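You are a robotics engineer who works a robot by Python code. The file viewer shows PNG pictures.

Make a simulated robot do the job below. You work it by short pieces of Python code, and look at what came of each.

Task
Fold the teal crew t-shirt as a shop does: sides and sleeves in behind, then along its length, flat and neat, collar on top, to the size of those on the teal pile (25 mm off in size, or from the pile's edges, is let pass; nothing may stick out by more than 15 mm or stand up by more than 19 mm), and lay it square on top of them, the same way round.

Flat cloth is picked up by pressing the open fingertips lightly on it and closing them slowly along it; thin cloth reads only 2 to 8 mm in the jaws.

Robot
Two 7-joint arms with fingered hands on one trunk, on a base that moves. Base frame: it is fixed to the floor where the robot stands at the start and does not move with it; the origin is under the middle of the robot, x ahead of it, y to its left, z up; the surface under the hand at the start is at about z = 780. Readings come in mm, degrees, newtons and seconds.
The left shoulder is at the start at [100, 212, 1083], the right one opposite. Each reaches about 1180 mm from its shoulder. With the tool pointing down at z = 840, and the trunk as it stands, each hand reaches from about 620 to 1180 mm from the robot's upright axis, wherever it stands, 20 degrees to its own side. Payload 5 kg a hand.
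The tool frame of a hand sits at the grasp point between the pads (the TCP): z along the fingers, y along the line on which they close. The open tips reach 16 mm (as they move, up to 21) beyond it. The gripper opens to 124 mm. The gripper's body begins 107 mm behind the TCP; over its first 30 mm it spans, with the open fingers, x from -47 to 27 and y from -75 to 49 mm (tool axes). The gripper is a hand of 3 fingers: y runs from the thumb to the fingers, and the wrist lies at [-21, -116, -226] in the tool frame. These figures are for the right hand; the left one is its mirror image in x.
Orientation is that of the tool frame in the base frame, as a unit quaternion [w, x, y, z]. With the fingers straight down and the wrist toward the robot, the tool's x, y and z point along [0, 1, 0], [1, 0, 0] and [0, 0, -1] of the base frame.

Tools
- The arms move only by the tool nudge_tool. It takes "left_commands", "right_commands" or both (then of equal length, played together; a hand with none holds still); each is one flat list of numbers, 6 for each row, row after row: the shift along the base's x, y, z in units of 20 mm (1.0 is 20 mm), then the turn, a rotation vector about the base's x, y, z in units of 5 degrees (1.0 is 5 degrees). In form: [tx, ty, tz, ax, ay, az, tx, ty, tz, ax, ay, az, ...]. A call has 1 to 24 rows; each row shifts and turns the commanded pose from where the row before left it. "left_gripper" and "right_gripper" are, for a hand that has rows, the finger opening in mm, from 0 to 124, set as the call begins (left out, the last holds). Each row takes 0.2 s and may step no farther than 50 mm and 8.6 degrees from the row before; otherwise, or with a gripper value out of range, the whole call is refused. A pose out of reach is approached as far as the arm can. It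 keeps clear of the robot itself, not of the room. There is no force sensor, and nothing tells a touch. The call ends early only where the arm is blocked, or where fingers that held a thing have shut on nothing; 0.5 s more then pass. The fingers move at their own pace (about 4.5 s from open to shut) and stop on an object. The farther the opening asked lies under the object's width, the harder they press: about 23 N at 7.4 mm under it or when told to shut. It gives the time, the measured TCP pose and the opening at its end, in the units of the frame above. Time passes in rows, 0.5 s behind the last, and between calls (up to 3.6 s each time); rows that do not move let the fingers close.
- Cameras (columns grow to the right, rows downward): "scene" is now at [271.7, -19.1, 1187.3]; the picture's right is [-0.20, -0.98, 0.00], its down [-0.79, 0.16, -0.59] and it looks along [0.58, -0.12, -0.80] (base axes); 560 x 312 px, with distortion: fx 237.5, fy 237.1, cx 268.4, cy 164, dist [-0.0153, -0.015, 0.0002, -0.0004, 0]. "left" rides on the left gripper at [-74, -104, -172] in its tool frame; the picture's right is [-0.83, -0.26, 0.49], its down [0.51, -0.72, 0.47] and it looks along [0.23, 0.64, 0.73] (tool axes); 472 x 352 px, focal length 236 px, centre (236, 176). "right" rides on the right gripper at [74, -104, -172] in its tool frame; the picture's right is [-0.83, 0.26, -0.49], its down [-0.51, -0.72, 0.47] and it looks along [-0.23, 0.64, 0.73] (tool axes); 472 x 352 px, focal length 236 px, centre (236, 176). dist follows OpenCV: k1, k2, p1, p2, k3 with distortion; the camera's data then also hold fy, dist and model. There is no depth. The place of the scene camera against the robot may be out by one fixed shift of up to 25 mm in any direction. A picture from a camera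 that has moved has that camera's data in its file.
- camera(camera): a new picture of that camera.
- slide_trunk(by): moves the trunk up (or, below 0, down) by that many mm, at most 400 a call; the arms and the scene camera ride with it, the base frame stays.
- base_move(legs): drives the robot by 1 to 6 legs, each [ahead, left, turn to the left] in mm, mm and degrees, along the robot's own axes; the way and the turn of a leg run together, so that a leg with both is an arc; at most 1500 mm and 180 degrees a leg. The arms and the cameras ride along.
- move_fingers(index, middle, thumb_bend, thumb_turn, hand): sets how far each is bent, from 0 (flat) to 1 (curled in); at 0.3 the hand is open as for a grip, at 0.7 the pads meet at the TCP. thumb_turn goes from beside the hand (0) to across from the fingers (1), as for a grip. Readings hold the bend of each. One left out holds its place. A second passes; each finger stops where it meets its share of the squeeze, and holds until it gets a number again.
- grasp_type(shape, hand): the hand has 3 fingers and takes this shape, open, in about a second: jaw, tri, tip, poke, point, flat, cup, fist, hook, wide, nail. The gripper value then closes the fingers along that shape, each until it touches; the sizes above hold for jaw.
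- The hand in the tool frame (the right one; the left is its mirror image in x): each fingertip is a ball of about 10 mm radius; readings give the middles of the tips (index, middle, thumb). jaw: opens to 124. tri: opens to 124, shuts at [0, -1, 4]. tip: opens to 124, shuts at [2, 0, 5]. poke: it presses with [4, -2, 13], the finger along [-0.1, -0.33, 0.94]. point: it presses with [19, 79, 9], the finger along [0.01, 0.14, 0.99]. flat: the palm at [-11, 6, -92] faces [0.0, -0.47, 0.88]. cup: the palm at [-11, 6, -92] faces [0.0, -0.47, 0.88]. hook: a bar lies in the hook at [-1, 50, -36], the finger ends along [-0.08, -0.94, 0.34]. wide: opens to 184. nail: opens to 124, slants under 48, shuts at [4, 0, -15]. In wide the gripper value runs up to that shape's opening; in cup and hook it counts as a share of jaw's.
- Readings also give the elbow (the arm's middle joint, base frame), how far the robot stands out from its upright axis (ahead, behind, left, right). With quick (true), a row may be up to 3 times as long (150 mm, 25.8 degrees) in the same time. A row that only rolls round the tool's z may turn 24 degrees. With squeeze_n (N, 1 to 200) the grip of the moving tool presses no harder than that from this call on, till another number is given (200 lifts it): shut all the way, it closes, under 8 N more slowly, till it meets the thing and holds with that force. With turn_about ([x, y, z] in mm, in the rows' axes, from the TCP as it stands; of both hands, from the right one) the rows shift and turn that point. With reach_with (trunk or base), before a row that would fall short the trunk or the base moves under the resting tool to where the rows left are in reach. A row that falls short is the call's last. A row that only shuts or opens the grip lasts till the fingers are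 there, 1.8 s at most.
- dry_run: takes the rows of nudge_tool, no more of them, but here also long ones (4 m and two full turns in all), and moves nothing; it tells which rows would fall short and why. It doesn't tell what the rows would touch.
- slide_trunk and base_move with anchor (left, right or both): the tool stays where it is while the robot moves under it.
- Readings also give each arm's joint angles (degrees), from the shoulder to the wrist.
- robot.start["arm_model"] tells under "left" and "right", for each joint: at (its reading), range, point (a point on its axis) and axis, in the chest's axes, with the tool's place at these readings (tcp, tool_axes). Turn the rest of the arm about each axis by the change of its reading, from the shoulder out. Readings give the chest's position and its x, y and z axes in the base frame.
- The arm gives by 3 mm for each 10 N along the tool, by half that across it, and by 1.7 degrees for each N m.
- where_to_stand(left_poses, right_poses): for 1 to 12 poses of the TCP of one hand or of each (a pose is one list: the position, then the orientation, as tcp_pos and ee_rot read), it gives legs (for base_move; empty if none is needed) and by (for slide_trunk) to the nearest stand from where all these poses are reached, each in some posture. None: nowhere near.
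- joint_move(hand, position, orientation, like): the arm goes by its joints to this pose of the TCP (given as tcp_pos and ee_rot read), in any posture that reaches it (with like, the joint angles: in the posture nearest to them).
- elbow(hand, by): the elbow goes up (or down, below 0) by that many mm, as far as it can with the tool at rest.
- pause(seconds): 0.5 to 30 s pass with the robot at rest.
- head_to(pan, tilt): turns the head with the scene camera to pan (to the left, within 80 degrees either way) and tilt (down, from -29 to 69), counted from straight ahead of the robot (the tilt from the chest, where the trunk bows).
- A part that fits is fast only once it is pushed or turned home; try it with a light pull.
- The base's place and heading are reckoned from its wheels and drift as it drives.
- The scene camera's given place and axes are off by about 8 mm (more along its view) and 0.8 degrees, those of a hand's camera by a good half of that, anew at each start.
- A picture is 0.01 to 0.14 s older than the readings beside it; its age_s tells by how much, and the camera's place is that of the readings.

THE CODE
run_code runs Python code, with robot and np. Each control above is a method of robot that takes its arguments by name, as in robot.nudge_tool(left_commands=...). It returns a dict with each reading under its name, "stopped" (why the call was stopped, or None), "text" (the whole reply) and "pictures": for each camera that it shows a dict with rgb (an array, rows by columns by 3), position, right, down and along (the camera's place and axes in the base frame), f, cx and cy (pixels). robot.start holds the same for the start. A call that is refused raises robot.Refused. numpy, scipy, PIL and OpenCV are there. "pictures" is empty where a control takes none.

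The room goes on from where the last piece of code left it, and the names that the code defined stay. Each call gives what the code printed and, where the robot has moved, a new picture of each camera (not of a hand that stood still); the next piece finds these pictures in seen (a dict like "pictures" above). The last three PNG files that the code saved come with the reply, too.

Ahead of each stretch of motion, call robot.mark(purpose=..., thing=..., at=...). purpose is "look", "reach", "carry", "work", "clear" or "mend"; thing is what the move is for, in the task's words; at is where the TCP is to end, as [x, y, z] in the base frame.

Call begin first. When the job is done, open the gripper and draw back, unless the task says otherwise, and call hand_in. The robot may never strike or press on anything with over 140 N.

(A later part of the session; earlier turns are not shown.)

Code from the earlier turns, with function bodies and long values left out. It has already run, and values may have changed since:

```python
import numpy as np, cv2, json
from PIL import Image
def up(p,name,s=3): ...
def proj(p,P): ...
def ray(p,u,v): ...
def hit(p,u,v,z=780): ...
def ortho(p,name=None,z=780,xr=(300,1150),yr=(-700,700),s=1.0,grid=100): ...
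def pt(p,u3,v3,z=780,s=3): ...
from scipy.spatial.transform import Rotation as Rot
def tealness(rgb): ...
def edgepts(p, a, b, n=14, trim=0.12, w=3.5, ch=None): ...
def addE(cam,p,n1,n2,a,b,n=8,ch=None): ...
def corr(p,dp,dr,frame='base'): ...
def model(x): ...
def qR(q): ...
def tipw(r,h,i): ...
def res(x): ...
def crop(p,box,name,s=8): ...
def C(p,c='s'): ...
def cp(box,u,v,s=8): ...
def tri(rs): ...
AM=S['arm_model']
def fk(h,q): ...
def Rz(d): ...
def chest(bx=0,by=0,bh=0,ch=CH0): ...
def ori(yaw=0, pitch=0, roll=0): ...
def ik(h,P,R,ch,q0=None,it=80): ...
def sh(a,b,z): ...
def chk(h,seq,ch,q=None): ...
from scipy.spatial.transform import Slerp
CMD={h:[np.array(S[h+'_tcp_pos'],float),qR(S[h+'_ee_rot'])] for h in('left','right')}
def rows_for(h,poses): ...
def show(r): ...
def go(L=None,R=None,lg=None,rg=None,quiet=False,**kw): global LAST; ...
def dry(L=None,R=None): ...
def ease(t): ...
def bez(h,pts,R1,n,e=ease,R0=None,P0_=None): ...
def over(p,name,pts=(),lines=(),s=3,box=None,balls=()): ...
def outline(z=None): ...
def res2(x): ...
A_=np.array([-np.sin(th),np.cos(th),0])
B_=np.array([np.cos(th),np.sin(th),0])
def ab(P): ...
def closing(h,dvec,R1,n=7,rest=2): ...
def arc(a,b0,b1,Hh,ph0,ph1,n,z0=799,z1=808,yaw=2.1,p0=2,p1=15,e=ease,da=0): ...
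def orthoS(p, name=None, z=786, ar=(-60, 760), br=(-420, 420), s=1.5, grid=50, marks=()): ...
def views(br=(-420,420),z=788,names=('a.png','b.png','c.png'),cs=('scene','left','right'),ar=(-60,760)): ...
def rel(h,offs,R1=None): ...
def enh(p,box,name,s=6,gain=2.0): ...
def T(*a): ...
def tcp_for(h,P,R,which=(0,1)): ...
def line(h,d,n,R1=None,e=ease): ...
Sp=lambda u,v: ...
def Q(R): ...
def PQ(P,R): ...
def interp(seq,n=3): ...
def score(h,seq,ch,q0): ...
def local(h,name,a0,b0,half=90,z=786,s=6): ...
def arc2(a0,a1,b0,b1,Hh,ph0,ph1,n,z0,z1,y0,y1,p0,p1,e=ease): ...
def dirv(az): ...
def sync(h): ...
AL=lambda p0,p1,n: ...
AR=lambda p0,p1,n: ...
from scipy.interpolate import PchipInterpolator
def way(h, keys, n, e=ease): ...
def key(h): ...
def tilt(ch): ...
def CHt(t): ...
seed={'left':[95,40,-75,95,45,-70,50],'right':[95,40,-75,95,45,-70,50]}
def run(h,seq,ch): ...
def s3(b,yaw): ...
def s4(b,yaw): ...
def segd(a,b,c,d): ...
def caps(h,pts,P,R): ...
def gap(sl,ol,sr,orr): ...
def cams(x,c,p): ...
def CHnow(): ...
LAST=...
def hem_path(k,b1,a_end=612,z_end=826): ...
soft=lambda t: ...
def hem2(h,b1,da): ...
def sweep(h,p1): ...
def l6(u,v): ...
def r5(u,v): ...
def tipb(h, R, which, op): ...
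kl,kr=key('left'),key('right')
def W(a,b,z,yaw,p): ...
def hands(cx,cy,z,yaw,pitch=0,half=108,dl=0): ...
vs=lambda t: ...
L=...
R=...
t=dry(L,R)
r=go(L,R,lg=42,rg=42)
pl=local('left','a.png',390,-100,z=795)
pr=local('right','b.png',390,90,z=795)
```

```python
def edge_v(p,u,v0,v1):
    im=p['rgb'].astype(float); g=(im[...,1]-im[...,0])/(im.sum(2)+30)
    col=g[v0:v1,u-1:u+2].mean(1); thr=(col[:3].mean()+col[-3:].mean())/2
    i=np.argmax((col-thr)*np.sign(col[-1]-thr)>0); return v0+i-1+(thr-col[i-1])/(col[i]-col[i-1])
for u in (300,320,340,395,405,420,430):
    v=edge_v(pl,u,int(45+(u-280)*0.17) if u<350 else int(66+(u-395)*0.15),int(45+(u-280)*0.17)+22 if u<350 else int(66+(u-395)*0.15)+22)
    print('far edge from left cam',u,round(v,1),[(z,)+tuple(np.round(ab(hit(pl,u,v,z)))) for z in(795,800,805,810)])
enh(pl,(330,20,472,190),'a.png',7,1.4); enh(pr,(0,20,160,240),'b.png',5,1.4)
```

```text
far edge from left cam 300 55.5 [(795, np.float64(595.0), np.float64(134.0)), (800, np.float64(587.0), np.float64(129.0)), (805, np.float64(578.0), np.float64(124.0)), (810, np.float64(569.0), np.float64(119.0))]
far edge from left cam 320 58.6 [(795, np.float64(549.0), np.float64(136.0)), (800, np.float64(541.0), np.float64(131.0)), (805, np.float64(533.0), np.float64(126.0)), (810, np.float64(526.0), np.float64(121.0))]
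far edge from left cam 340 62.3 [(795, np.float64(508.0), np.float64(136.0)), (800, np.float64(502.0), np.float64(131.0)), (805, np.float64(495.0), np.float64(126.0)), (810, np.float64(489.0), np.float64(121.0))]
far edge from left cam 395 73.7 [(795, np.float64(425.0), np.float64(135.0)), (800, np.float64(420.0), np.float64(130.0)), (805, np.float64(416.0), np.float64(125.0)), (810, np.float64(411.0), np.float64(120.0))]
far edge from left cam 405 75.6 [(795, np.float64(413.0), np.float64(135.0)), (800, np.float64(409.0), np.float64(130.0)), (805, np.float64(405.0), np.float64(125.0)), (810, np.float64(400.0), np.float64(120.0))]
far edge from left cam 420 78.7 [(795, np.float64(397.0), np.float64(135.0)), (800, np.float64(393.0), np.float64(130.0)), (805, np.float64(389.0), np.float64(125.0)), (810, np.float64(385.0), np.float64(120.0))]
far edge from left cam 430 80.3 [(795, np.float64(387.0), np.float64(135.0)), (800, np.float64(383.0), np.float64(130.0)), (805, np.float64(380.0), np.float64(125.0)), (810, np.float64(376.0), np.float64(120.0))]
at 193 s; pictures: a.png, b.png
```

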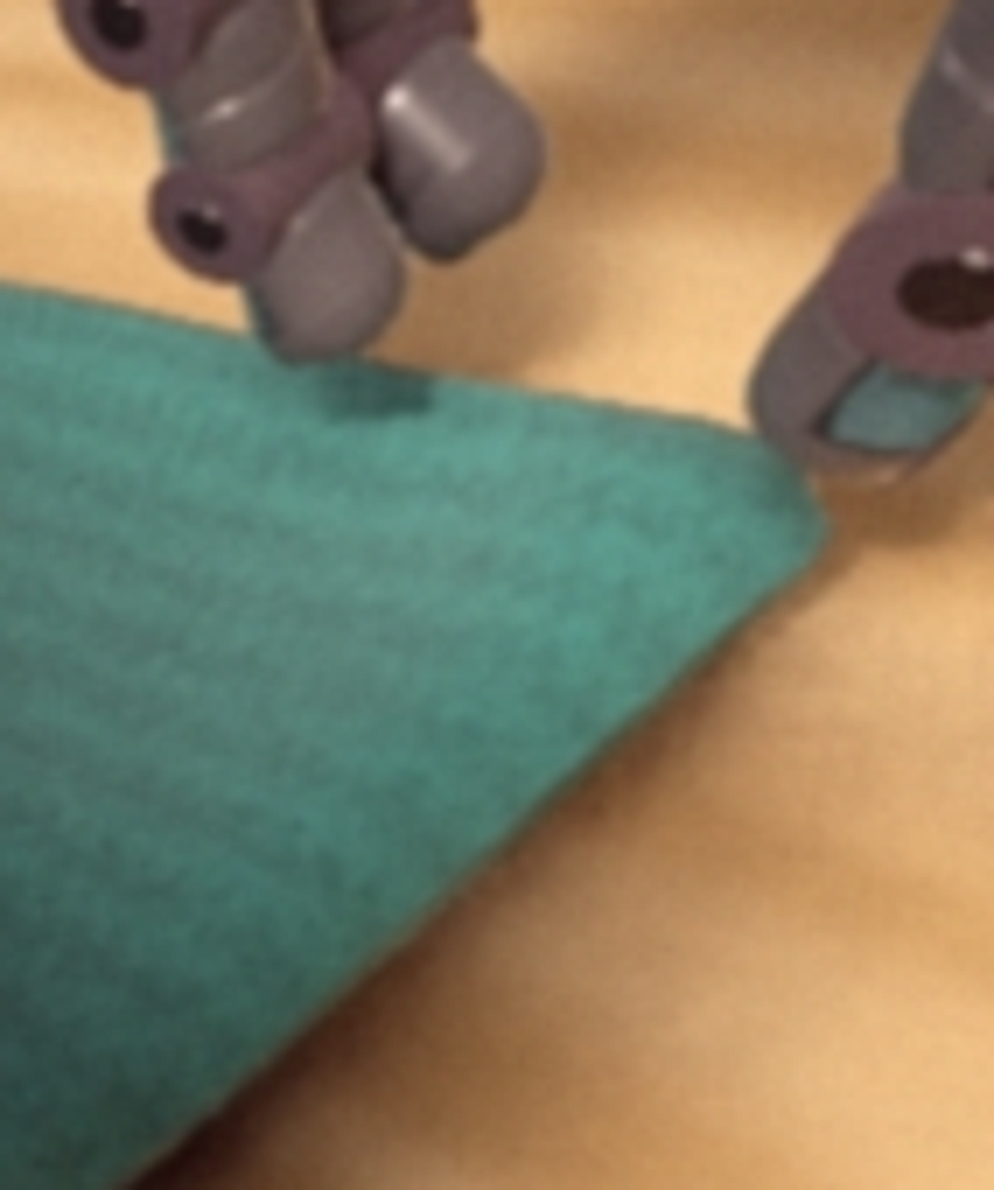

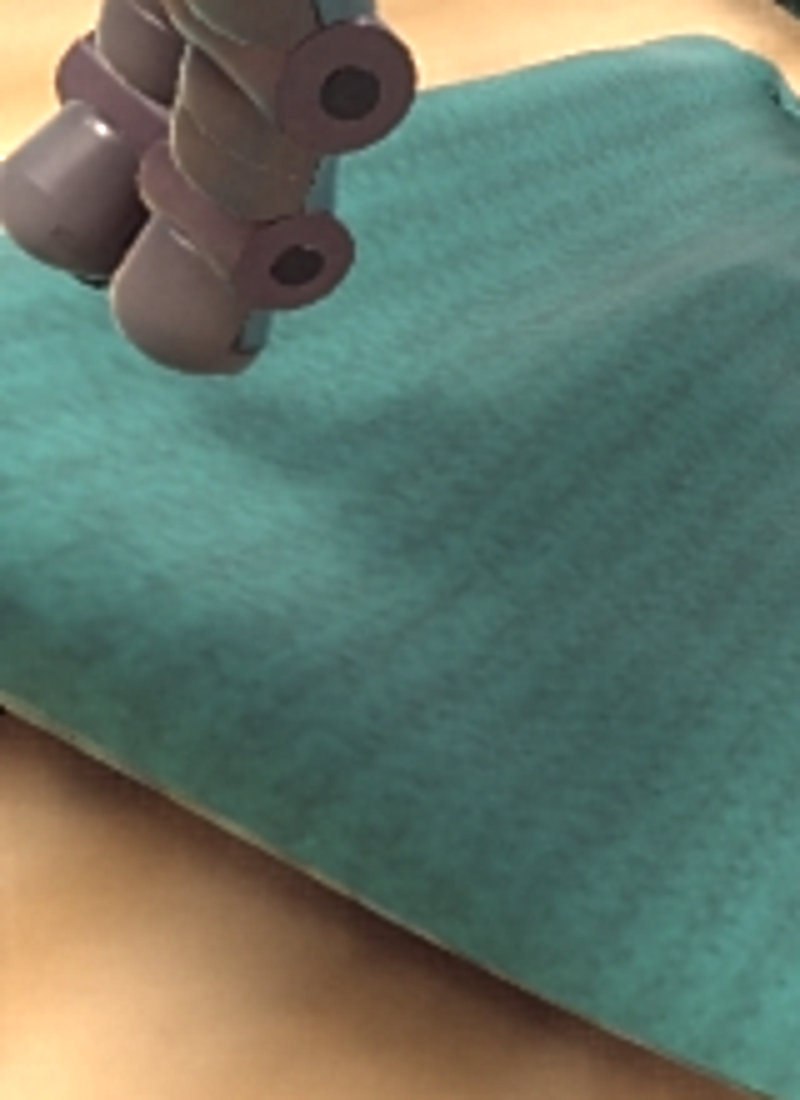

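```python
RL=ori(76,9.7); RR=ori(92.1,8.5)
PL=tcp_for('left',sh(352,-118,785),RL,(2,)); PR=tcp_for('right',sh(353,100,783.8),RR,(2,))
L=bez('left',[PL+[0,0,22]-3*A_,PL],RL,6); R=bez('right',[PR+[0,0,22]-3*A_,PR],RR,6)
t=dry(L,R); print(t); assert 'every row' in t
robot.mark(purpose='reach',thing='fold edge of the folded teal t-shirt',at=list(PL))
r=go(L,R); print(r['left_joint angles'])
pl=local('left','a.png',390,-100,z=795); pr=local('right','b.png',390,90,z=795)
```

```text
every row is in reach
left fingertips at the last pose, as now bent (base frame): [[680.0, -26.0, 802.0], [656.0, -21.0, 802.0], [657.0, -84.0, 794.0]]
right fingertips at the last pose, as now bent (base frame): [[865.0, -13.0, 803.0], [889.0, -13.0, 802.0], [876.0, -75.0, 794.0]]
left [664.1 -55.6 802.3] dev [-1.2 -0.9 -1.1] rot [-0.2  0.   0.2] w 43.7 tips [[-8.5, 30.8, 5.1], [16.1, 30.5, 5.3], [-0.5, -31.1, 3.2]] tipz [792.3 792.1 784. ]
right [874.3 -43.4 803.1] dev [-0.8  0.2  0.5] rot [ 0.2  0.3 -0. ] w 39.3 tips [[8.9, 31.5, 4.7], [-14.2, 30.3, 5.0], [-0.1, -32.4, 4.1]] tipz [793.3 792.7 784.1]
t 195.0 stopped None chest [170.6, -187.8, 1249.5] base [118.6, -208.7, 22.5]
[111.4, 5.1, -114.9, 109.2, 61.2, -112.7, 161.7]
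left [[ 408.  -95.]
 [ 414. -118.]
 [ 351. -119.]]
right [[416.  90.]
 [415. 113.]
 [353.  99.]]
at 195 s; pictures: scene, right, left, a.png, b.png
```

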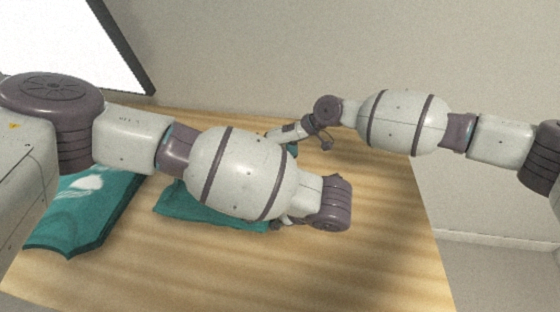

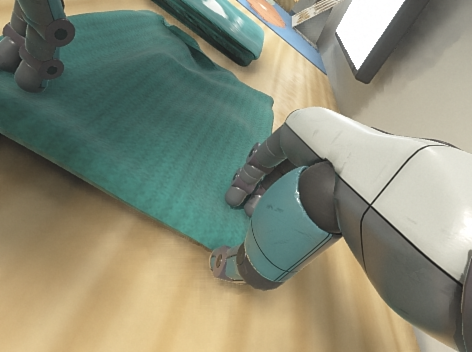

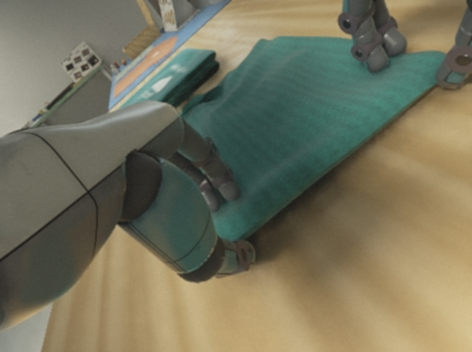

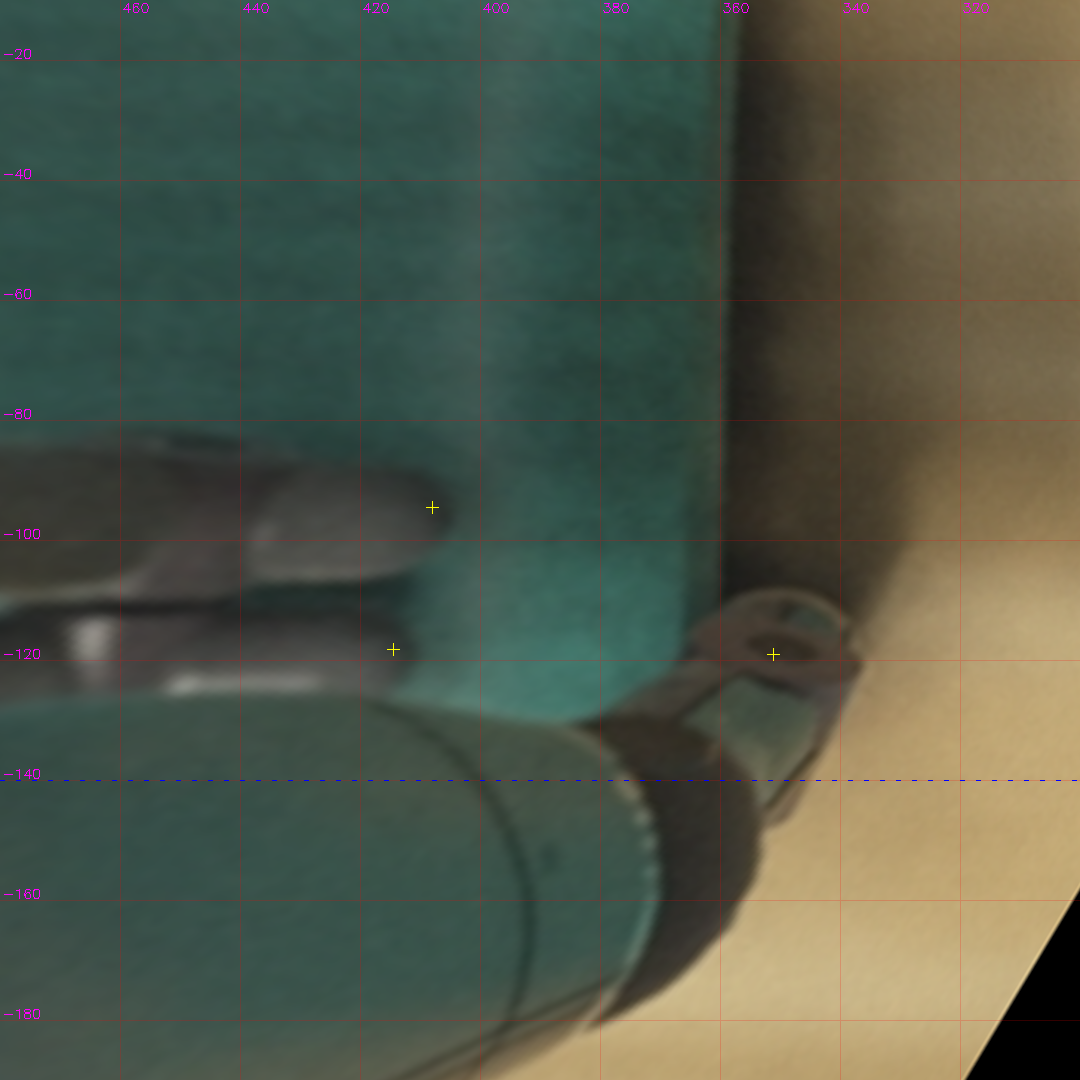

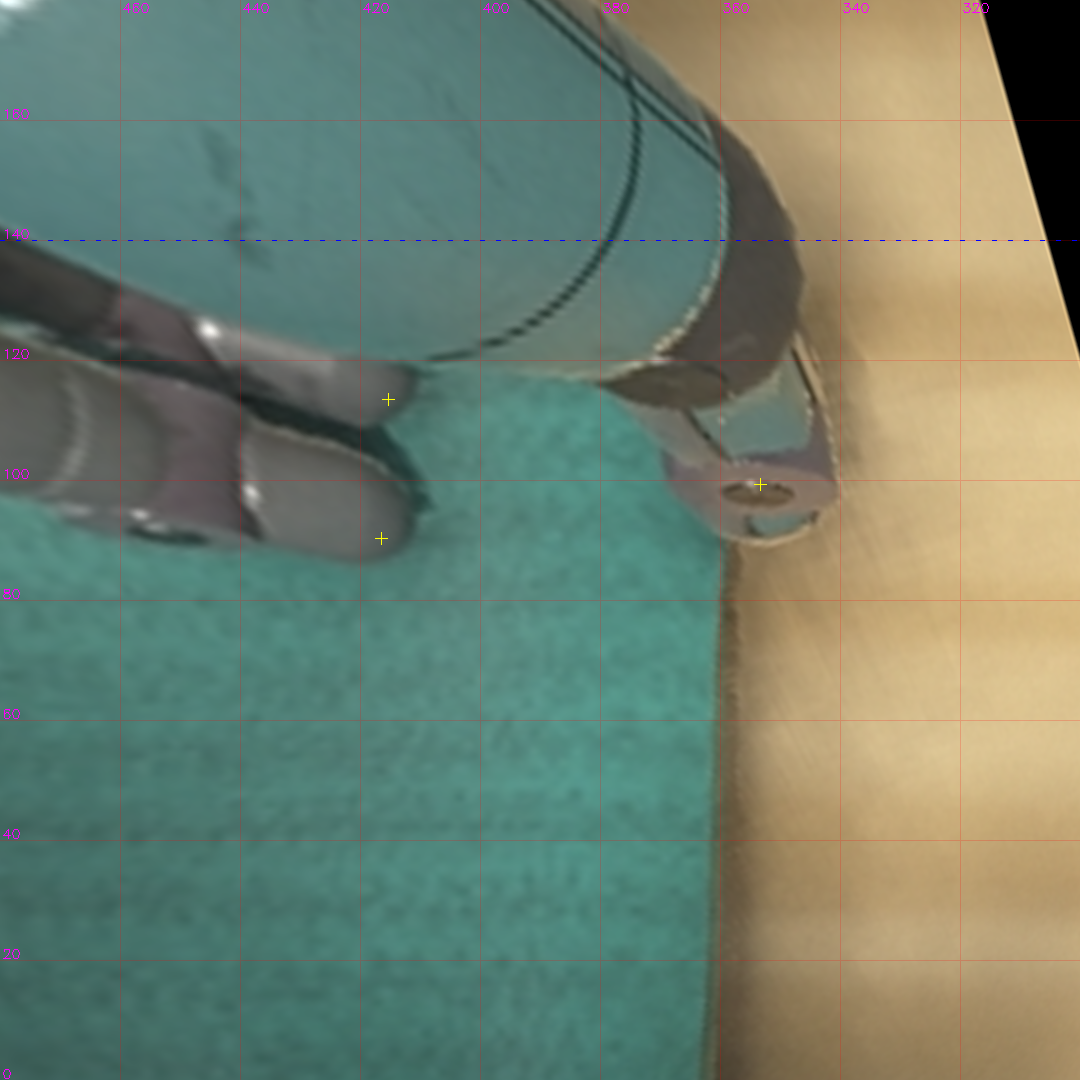

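```python
def closing2(h,dvec,R1,n,rest):
    P,R0=CMD[h]; sl=Slerp([0,1],Rot.from_matrix([R0,R1]))
    return [(P+np.array(dvec)*min(1,(i+1)/n),sl(min(1,(i+1)/n)).as_matrix()) for i in range(n+rest)]
L=closing2('left',-17*A_+6*B_+[0,0,0.3],ori(76,12),8,3); R=closing2('right',-18*A_,ori(92.1,12),8,3)
t=dry(L,R); print(t); assert 'every row' in t
robot.mark(purpose='reach',thing='pinch the fold edge of the folded teal t-shirt',at=list(L[-1][0]))
r=go(L,R,lg=0,rg=0); print(r['left_joint angles'])
V=views(br=(-250,250),ar=(280,800),z=797)
for h,n in(('left','b.png'),('right','c.png')):
    Image.fromarray(V[h]['rgb']).resize((1180,880),Image.BICUBIC).save(n)
```

```text
every row is in reach
left fingertips at the last pose, as now bent (base frame): [[686.0, -43.0, 803.0], [663.0, -37.0, 803.0], [664.0, -101.0, 793.0]]
right fingertips at the last pose, as now bent (base frame): [[865.0, -30.0, 804.0], [889.0, -30.0, 804.0], [877.0, -92.0, 792.0]]
left [669.8 -71.  803.4] dev [-2.1  0.5 -0.3] rot [-0.5 -0.1  0.2] w 1.0 tips [[-11.8, 8.0, 6.4], [15.0, 10.7, 4.4], [-1.9, -14.9, 4.8]] tipz [788.8 791.2 785.7]
right [875.  -61.1 803.5] dev [-0.7  0.4  0.9] rot [0.1 0.2 0. ] w 2.1 tips [[8.4, 9.0, 5.5], [-15.6, 7.8, 3.9], [0.0, -13.6, 3.2]] tipz [790.  791.3 787.5]
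t 197.9 stopped None chest [170.0, -187.8, 1249.7] base [118.5, -208.7, 22.5]
[111.4, 1.9, -115.4, 106.8, 62.0, -114.1, 162.6]
at 198 s; pictures: scene, right, left, a.png, b.png, c.png
```

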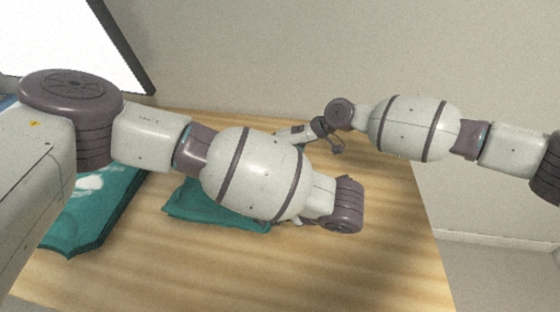

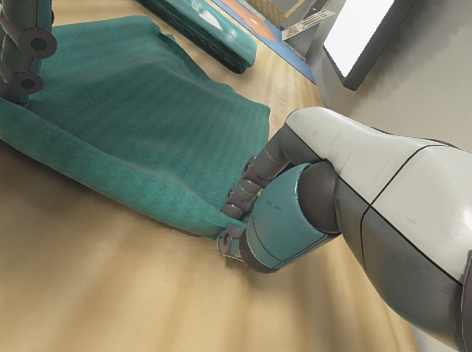

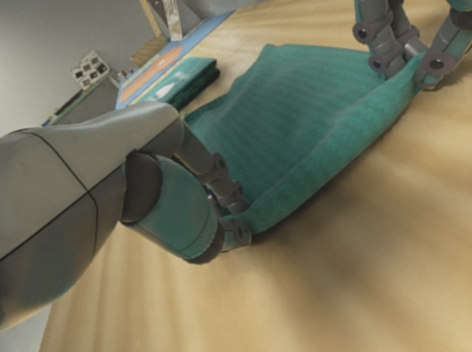

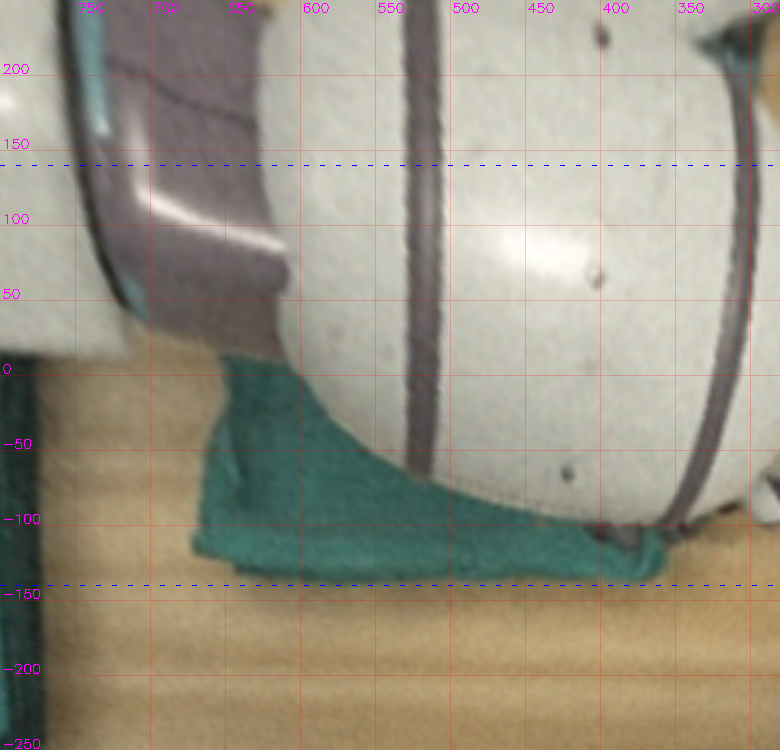

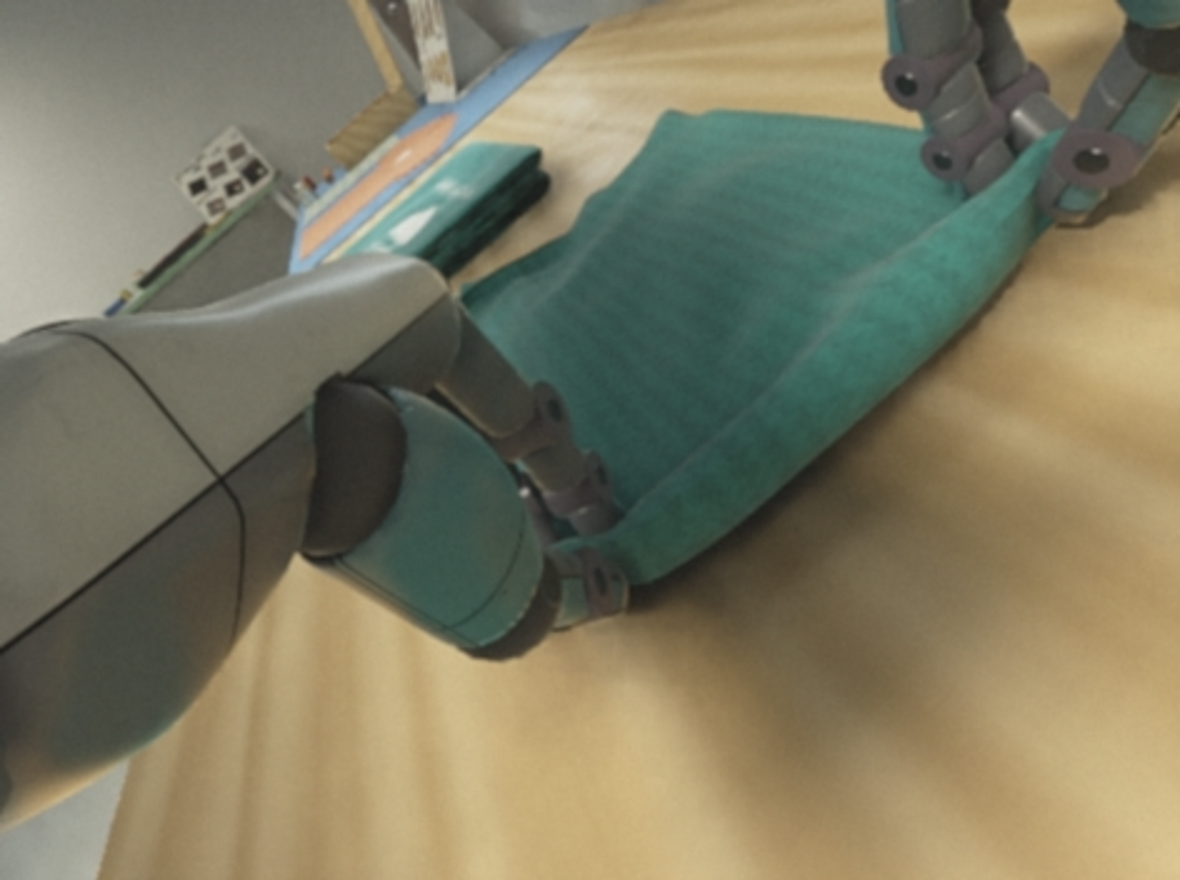

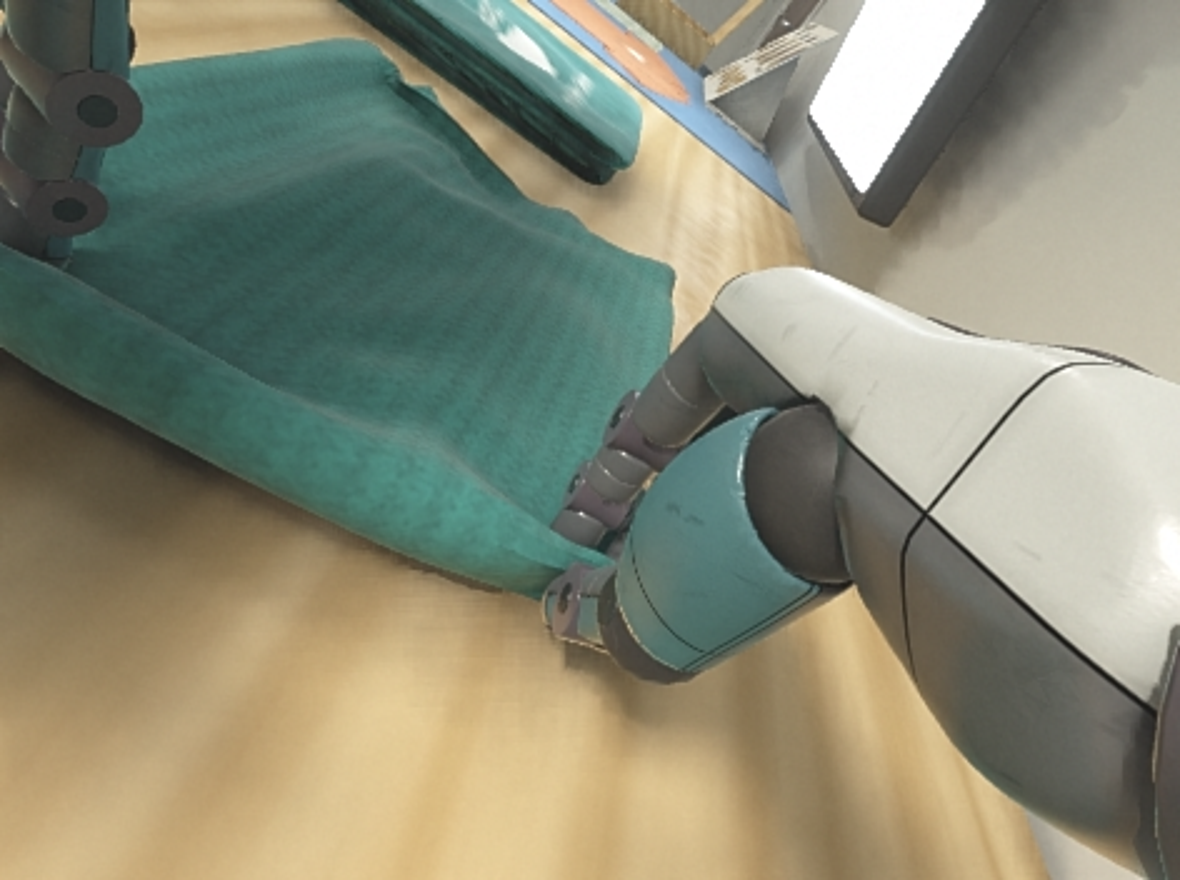

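```python
kl,kr=key('left'),key('right'); print(np.round(kl,1),np.round(kr,1))
def peel(k,yaw1):
    prof=[(0.15,10,825),(0.5,55,905),(1,120,1010)]
    return [k]+[(u,k[1]+da,k[2],z,k[4]+(yaw1-k[4])*u,k[5]+(6-k[5])*u) for u,da,z in prof]
L=way('left',peel(kl,80),10,soft); R=way('right',peel(kr,92.1),10,soft)
t=dry(L,R); print(t); assert 'every row' in t
robot.mark(purpose='carry',thing='folded teal t-shirt to the teal pile',at=list(L[-1][0]))
r=go(L,R); print(r['left_joint angles'])
for h,n in(('left','a.png'),('right','b.png'),('scene','c.png')):
    p=robot.camera(camera=h)['pictures'][h]; Image.fromarray(p['rgb']).resize((p['rgb'].shape[1]*2,p['rgb'].shape[0]*2),Image.BICUBIC).save(n)
```

```text
[   0.   364.1 -104.1  803.7   76.    12. ] [  0.  366.4  99.9 802.6  92.1  12. ]
every row is in reach
left fingertips at the last pose, as now bent (base frame): [[680.0, 55.0, 1003.0], [653.0, 62.0, 1004.0], [666.0, 34.0, 1003.0]]
right fingertips at the last pose, as now bent (base frame): [[863.0, 68.0, 1006.0], [887.0, 68.0, 1007.0], [872.0, 45.0, 1005.0]]
left [ 666.5   48.9 1008.3] dev [-1.   0.4 -1.7] rot [-0.2 -0.   0.1] w 0.7 tips [[-12.2, 7.5, 4.2], [15.0, 10.7, 4.4], [-1.9, -14.9, 4.8]] tipz [994.9 995.  992. ]
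right [ 871.7   59.  1010.5] dev [0.4 0.6 0.5] rot [ 0.2  0.  -0. ] w 0.9 tips [[9.7, 8.5, 4.6], [-16.4, 7.3, 5.6], [0.1, -15.1, 3.6]] tipz [996.8 995.7 995.3]
t 200.6 stopped None chest [170.9, -187.6, 1248.7] base [118.5, -208.7, 22.4]
[142.5, 16.6, -117.9, 119.8, 83.8, -100.0, 154.9]
at 202 s; pictures: scene, right, left, a.png, b.png, c.png
```

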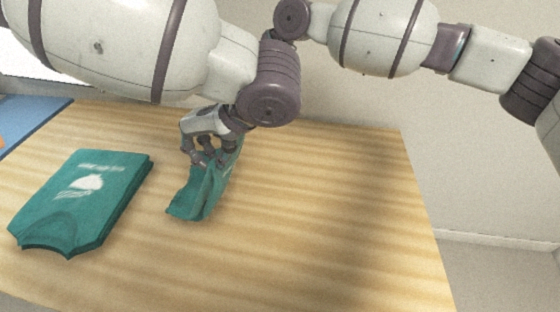

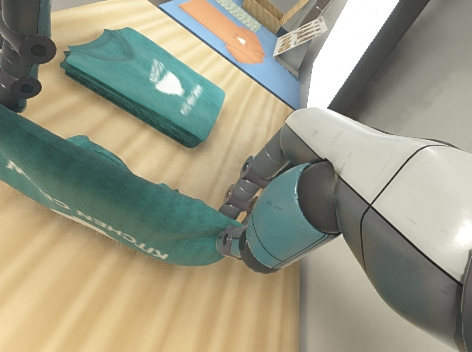

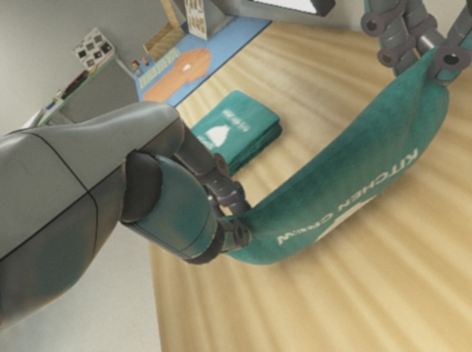

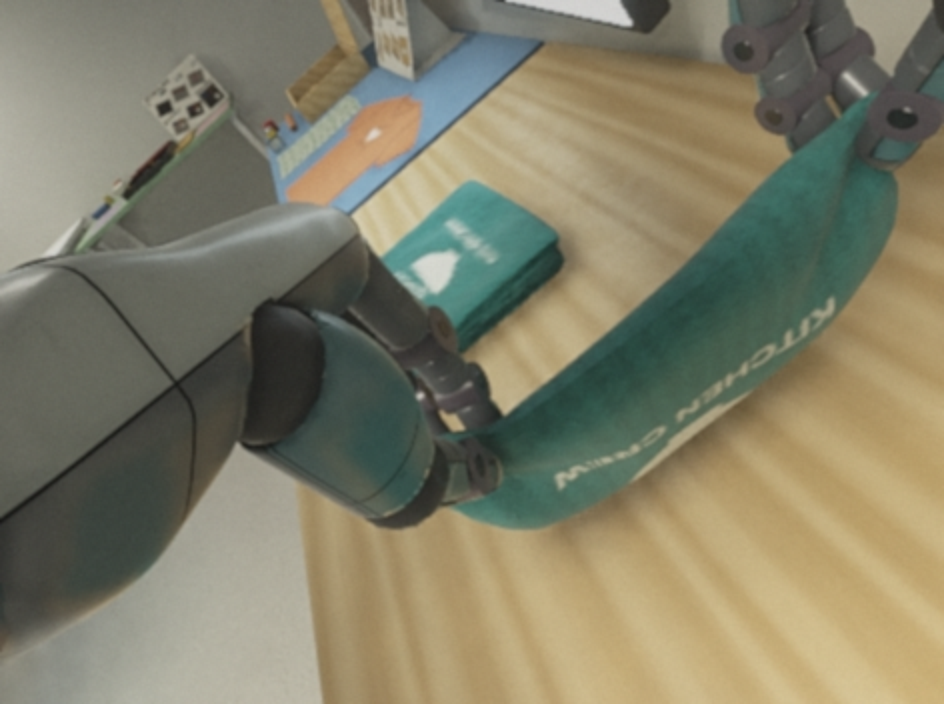

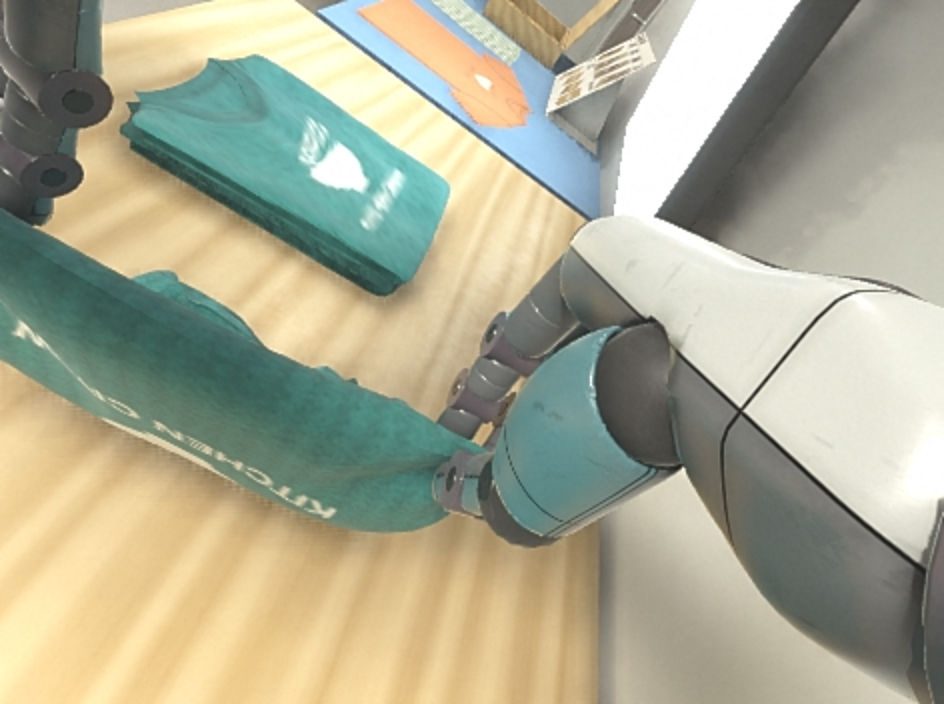

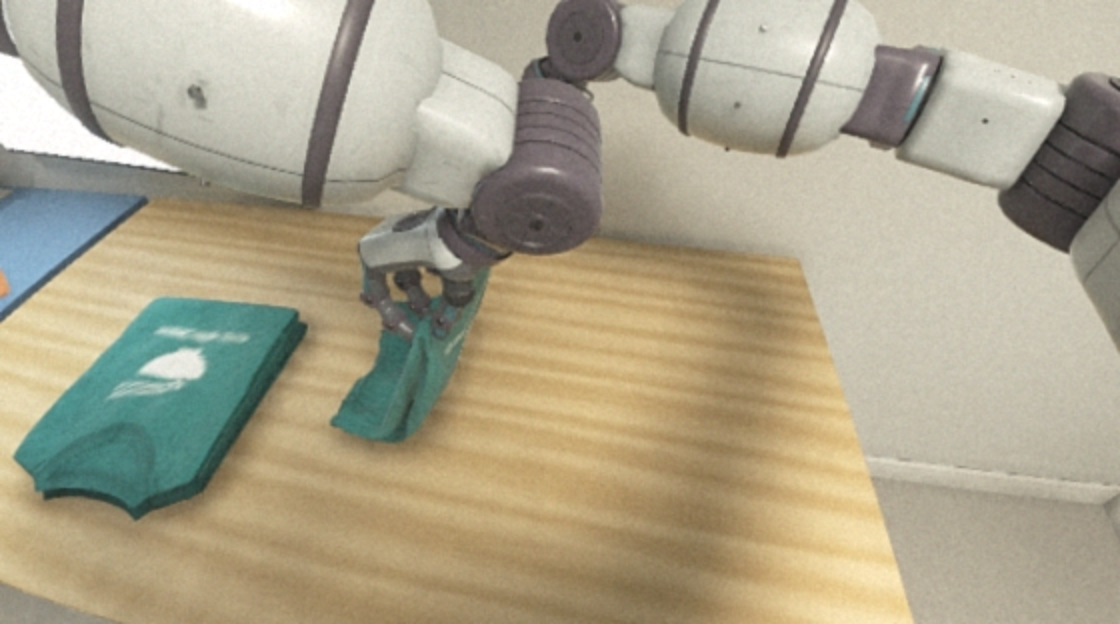

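```python
PLc,PRc=CMD['left'][0],CMD['right'][0]
HALF=np.linalg.norm(PLc-PRc)/2; c0=(PLc+PRc)/2; print(HALF,c0,np.degrees(np.arctan2(*(PLc-PRc)[[1,0]]))-90)
def pair(keys,n,e=soft):
    # keys: u,cx,cy,z,yaw,pitch,dl
    k=np.array(keys,float); f=PchipInterpolator(k[:,0],k[:,1:]); Ls=[];Rs=[]
    for i in range(1,n+1):
        v=f(e(i/n)); l,r_=hands(v[0],v[1],v[2],v[3],v[4],HALF,v[5]); Ls.append(l); Rs.append(r_)
    return Ls,Rs
bx,by,bh=LAST['robot x, y, heading']
ce=np.array([bx,by,0])+600*dirv(bh)
keys=[(0,c0[0],c0[1],1010,92.4,6,-12.3),(0.2,768,92,1100,92,4,-11),(0.42,760,100,1175,80,2,-8),(0.7,720,65,1198,52,0,-4),(1,ce[0],ce[1],1200,bh,0,0)]
L,R=pair(keys,24)
print(dry(L,R))
ch_now=CHnow(); chb=(Rz(-bh)@(ch_now[0]-[bx,by,0]),Rz(-bh)@ch_now[1]); print(chb[0])
for X0 in(-180,-140,-100):
    ch=chest(X0,440,5,chb); out=[]
    for h,i in(('left',0),('right',1)):
        seq=[]
        for d,z,p in((0,1200,0),(60,1130,0),(150,1030,0),(260,920,0),(360,838,0),(380,838,-15),(440,830,0)):
            c=np.array([445,474,0])+d*dirv(5); seq.append(hands(c[0],c[1],z,5,p,HALF)[i])
        m,o=run(h,seq,ch); out.append((round(m),np.round(o[0][0]).tolist() if o else None))
    print(X0,out)
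```

```text
102.02161526936274 [ 769.4   53.4 1010. ] -267.21647944179256
every row is in reach
left fingertips at the last pose, as now bent (base frame): [[644.0, 106.0, 1193.0], [637.0, 132.0, 1193.0], [620.0, 107.0, 1194.0]]
right fingertips at the last pose, as now bent (base frame): [[716.0, -63.0, 1196.0], [724.0, -86.0, 1195.0], [698.0, -80.0, 1196.0]]
[  56.5   -0.5 1248.7]
-180 [(12, [126.0, 44.0, -73.0, 126.0, 71.0, -98.0, 77.0]), (14, [124.0, 49.0, -71.0, 127.0, 72.0, -98.0, 73.0])]
-140 [(13, [128.0, 46.0, -74.0, 131.0, 74.0, -99.0, 81.0]), (12, [126.0, 51.0, -71.0, 132.0, 74.0, -99.0, 77.0])]
-100 [(8, [130.0, 48.0, -74.0, 136.0, 77.0, -100.0, 85.0]), (7, [129.0, 51.0, -72.0, 137.0, 77.0, -100.0, 82.0])]
at 203 s; pictures: scene
```

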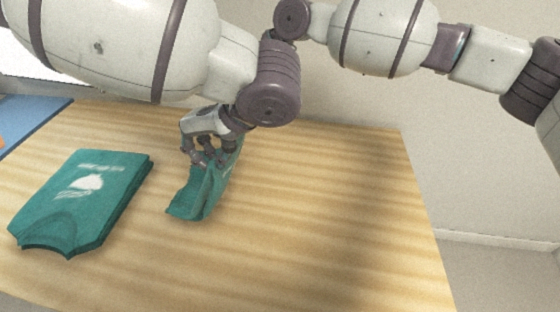

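```python
HALF=102.8
L,R=pair(keys,24)
for S,h in((L,'left'),(R,'right')):
    P=np.array([CMD[h][0]]+[p for p,_ in S]); Rr=[CMD[h][1]]+[m for _,m in S]
    print(np.linalg.norm(np.diff(P,axis=0),axis=1).max(),max(np.degrees(Rot.from_matrix(b@a.T).magnitude()) for a,b in zip(Rr[:-1],Rr[1:])))
assert 'every row' in dry(L,R)
robot.mark(purpose='carry',thing='folded teal t-shirt to the teal pile',at=list(L[-1][0]))
r=go(L,R); print(r['left_joint angles'],r['right_joint angles'])
for h,n in(('left','a.png'),('right','b.png'),('scene','c.png')):
    p=robot.camera(camera=h)['pictures'][h]; Image.fromarray(p['rgb']).resize((p['rgb'].shape[1]*2,p['rgb'].shape[0]*2),Image.BICUBIC).save(n)
```

```text
20.824791623626204 4.989990194863719
22.452814466581184 5.748021098969729
left [ 633.1  115.4 1198.1] dev [-1.   0.4 -1.9] rot [-0.1  0.3  0.2] w 0.4 tips [[-12.1, 6.9, 5.6], [14.9, 9.9, 4.5], [-3.7, -14.8, 4.7]] tipz [1182.4 1183.6 1183.5]
right [ 712.8  -75.  1199.7] dev [ 0.4  0.1 -0.3] rot [ 0.2 -0.4  0. ] w 0.3 tips [[8.4, 5.9, 4.1], [-16.6, 7.9, 4.7], [-2.9, -13.6, 4.5]] tipz [1185.6 1185.1 1185.1]
t 207.8 stopped None chest [170.8, -187.4, 1248.6] base [118.5, -208.7, 22.5]
[151.6, 49.0, -101.5, 129.6, 80.3, -80.8, 81.5] [146.9, 49.5, -96.1, 129.7, 78.5, -84.1, 81.1]
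at 209 s; pictures: scene, right, left, a.png, b.png, c.png
```

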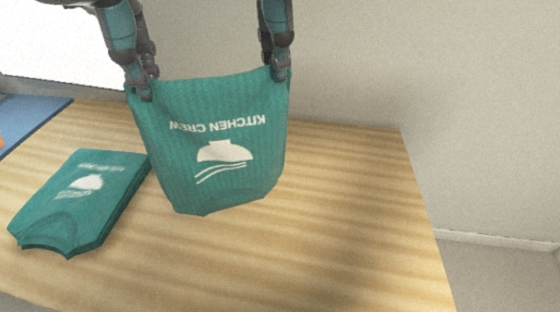

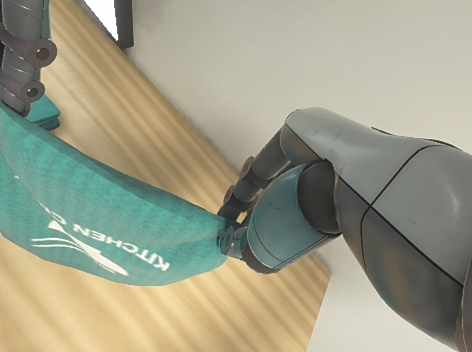

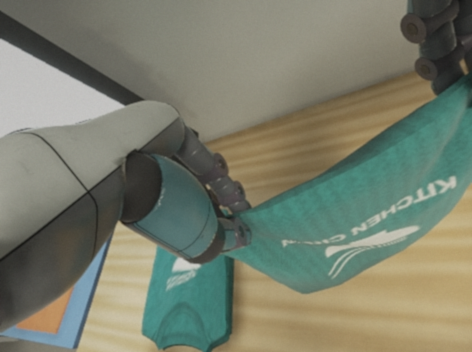

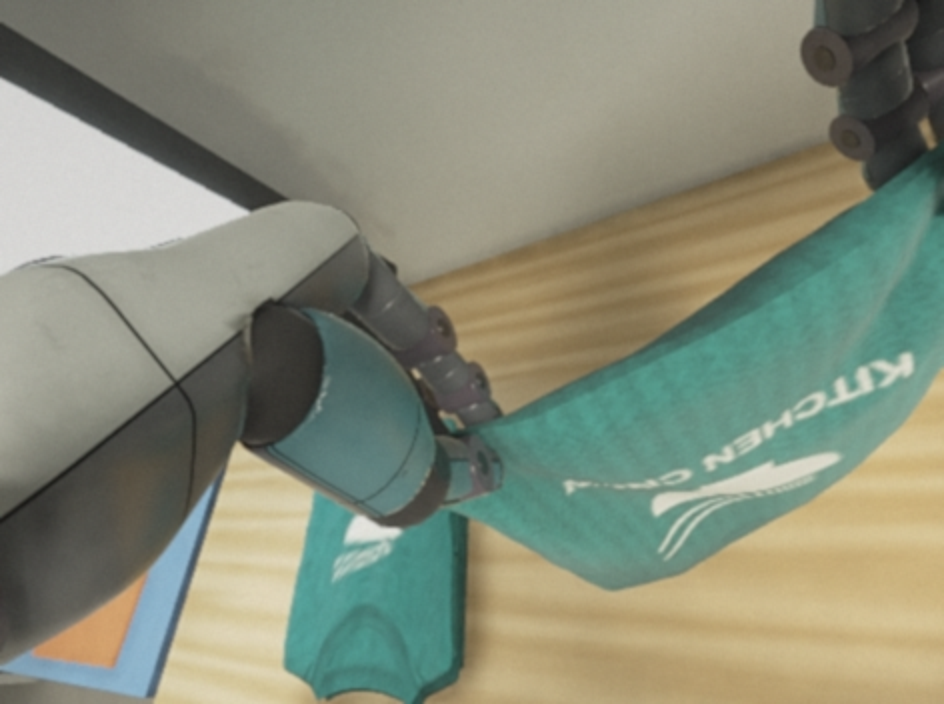

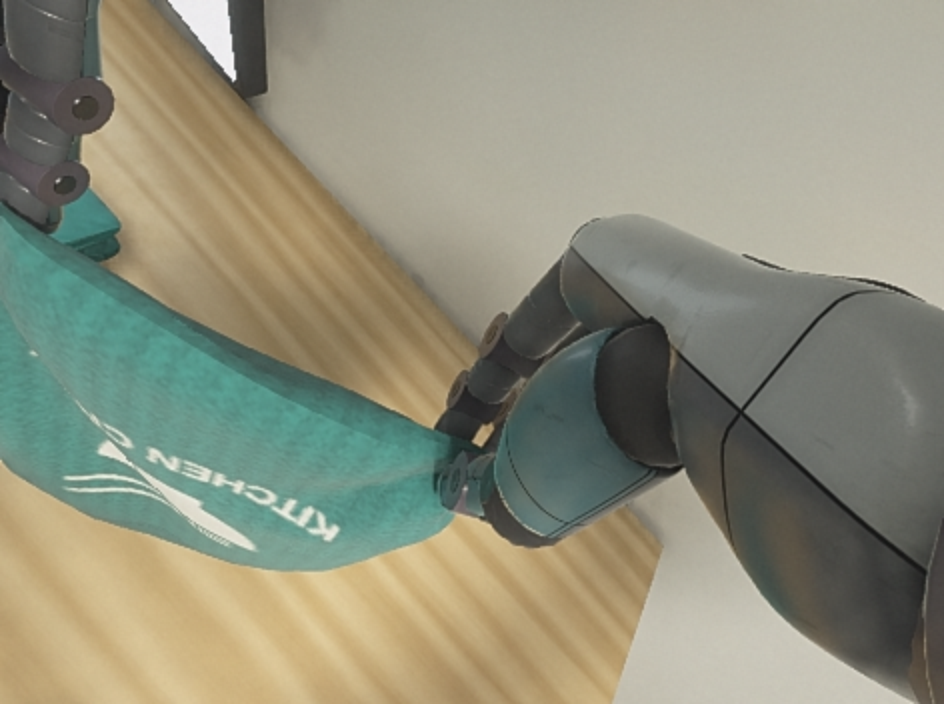

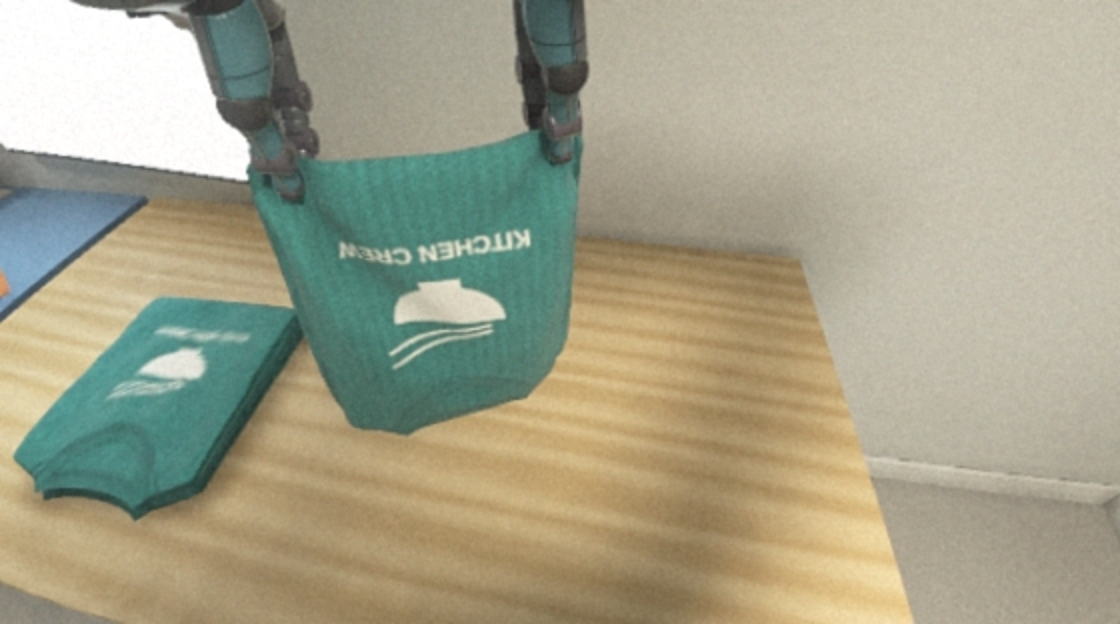

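```python
V={c:C(robot.camera(camera=c)['pictures'][c],k) for c,k in(('scene','s'),('left','L'),('right','R'))}
enh(V['scene'],(110,55,310,230),'a.png',6,1.5)
enh(V['left'],(215,70,472,310),'b.png',4,1.5)
enh(V['right'],(0,90,250,300),'c.png',4,1.5)
```

```text
at 210 s; pictures: a.png, b.png, c.png
```

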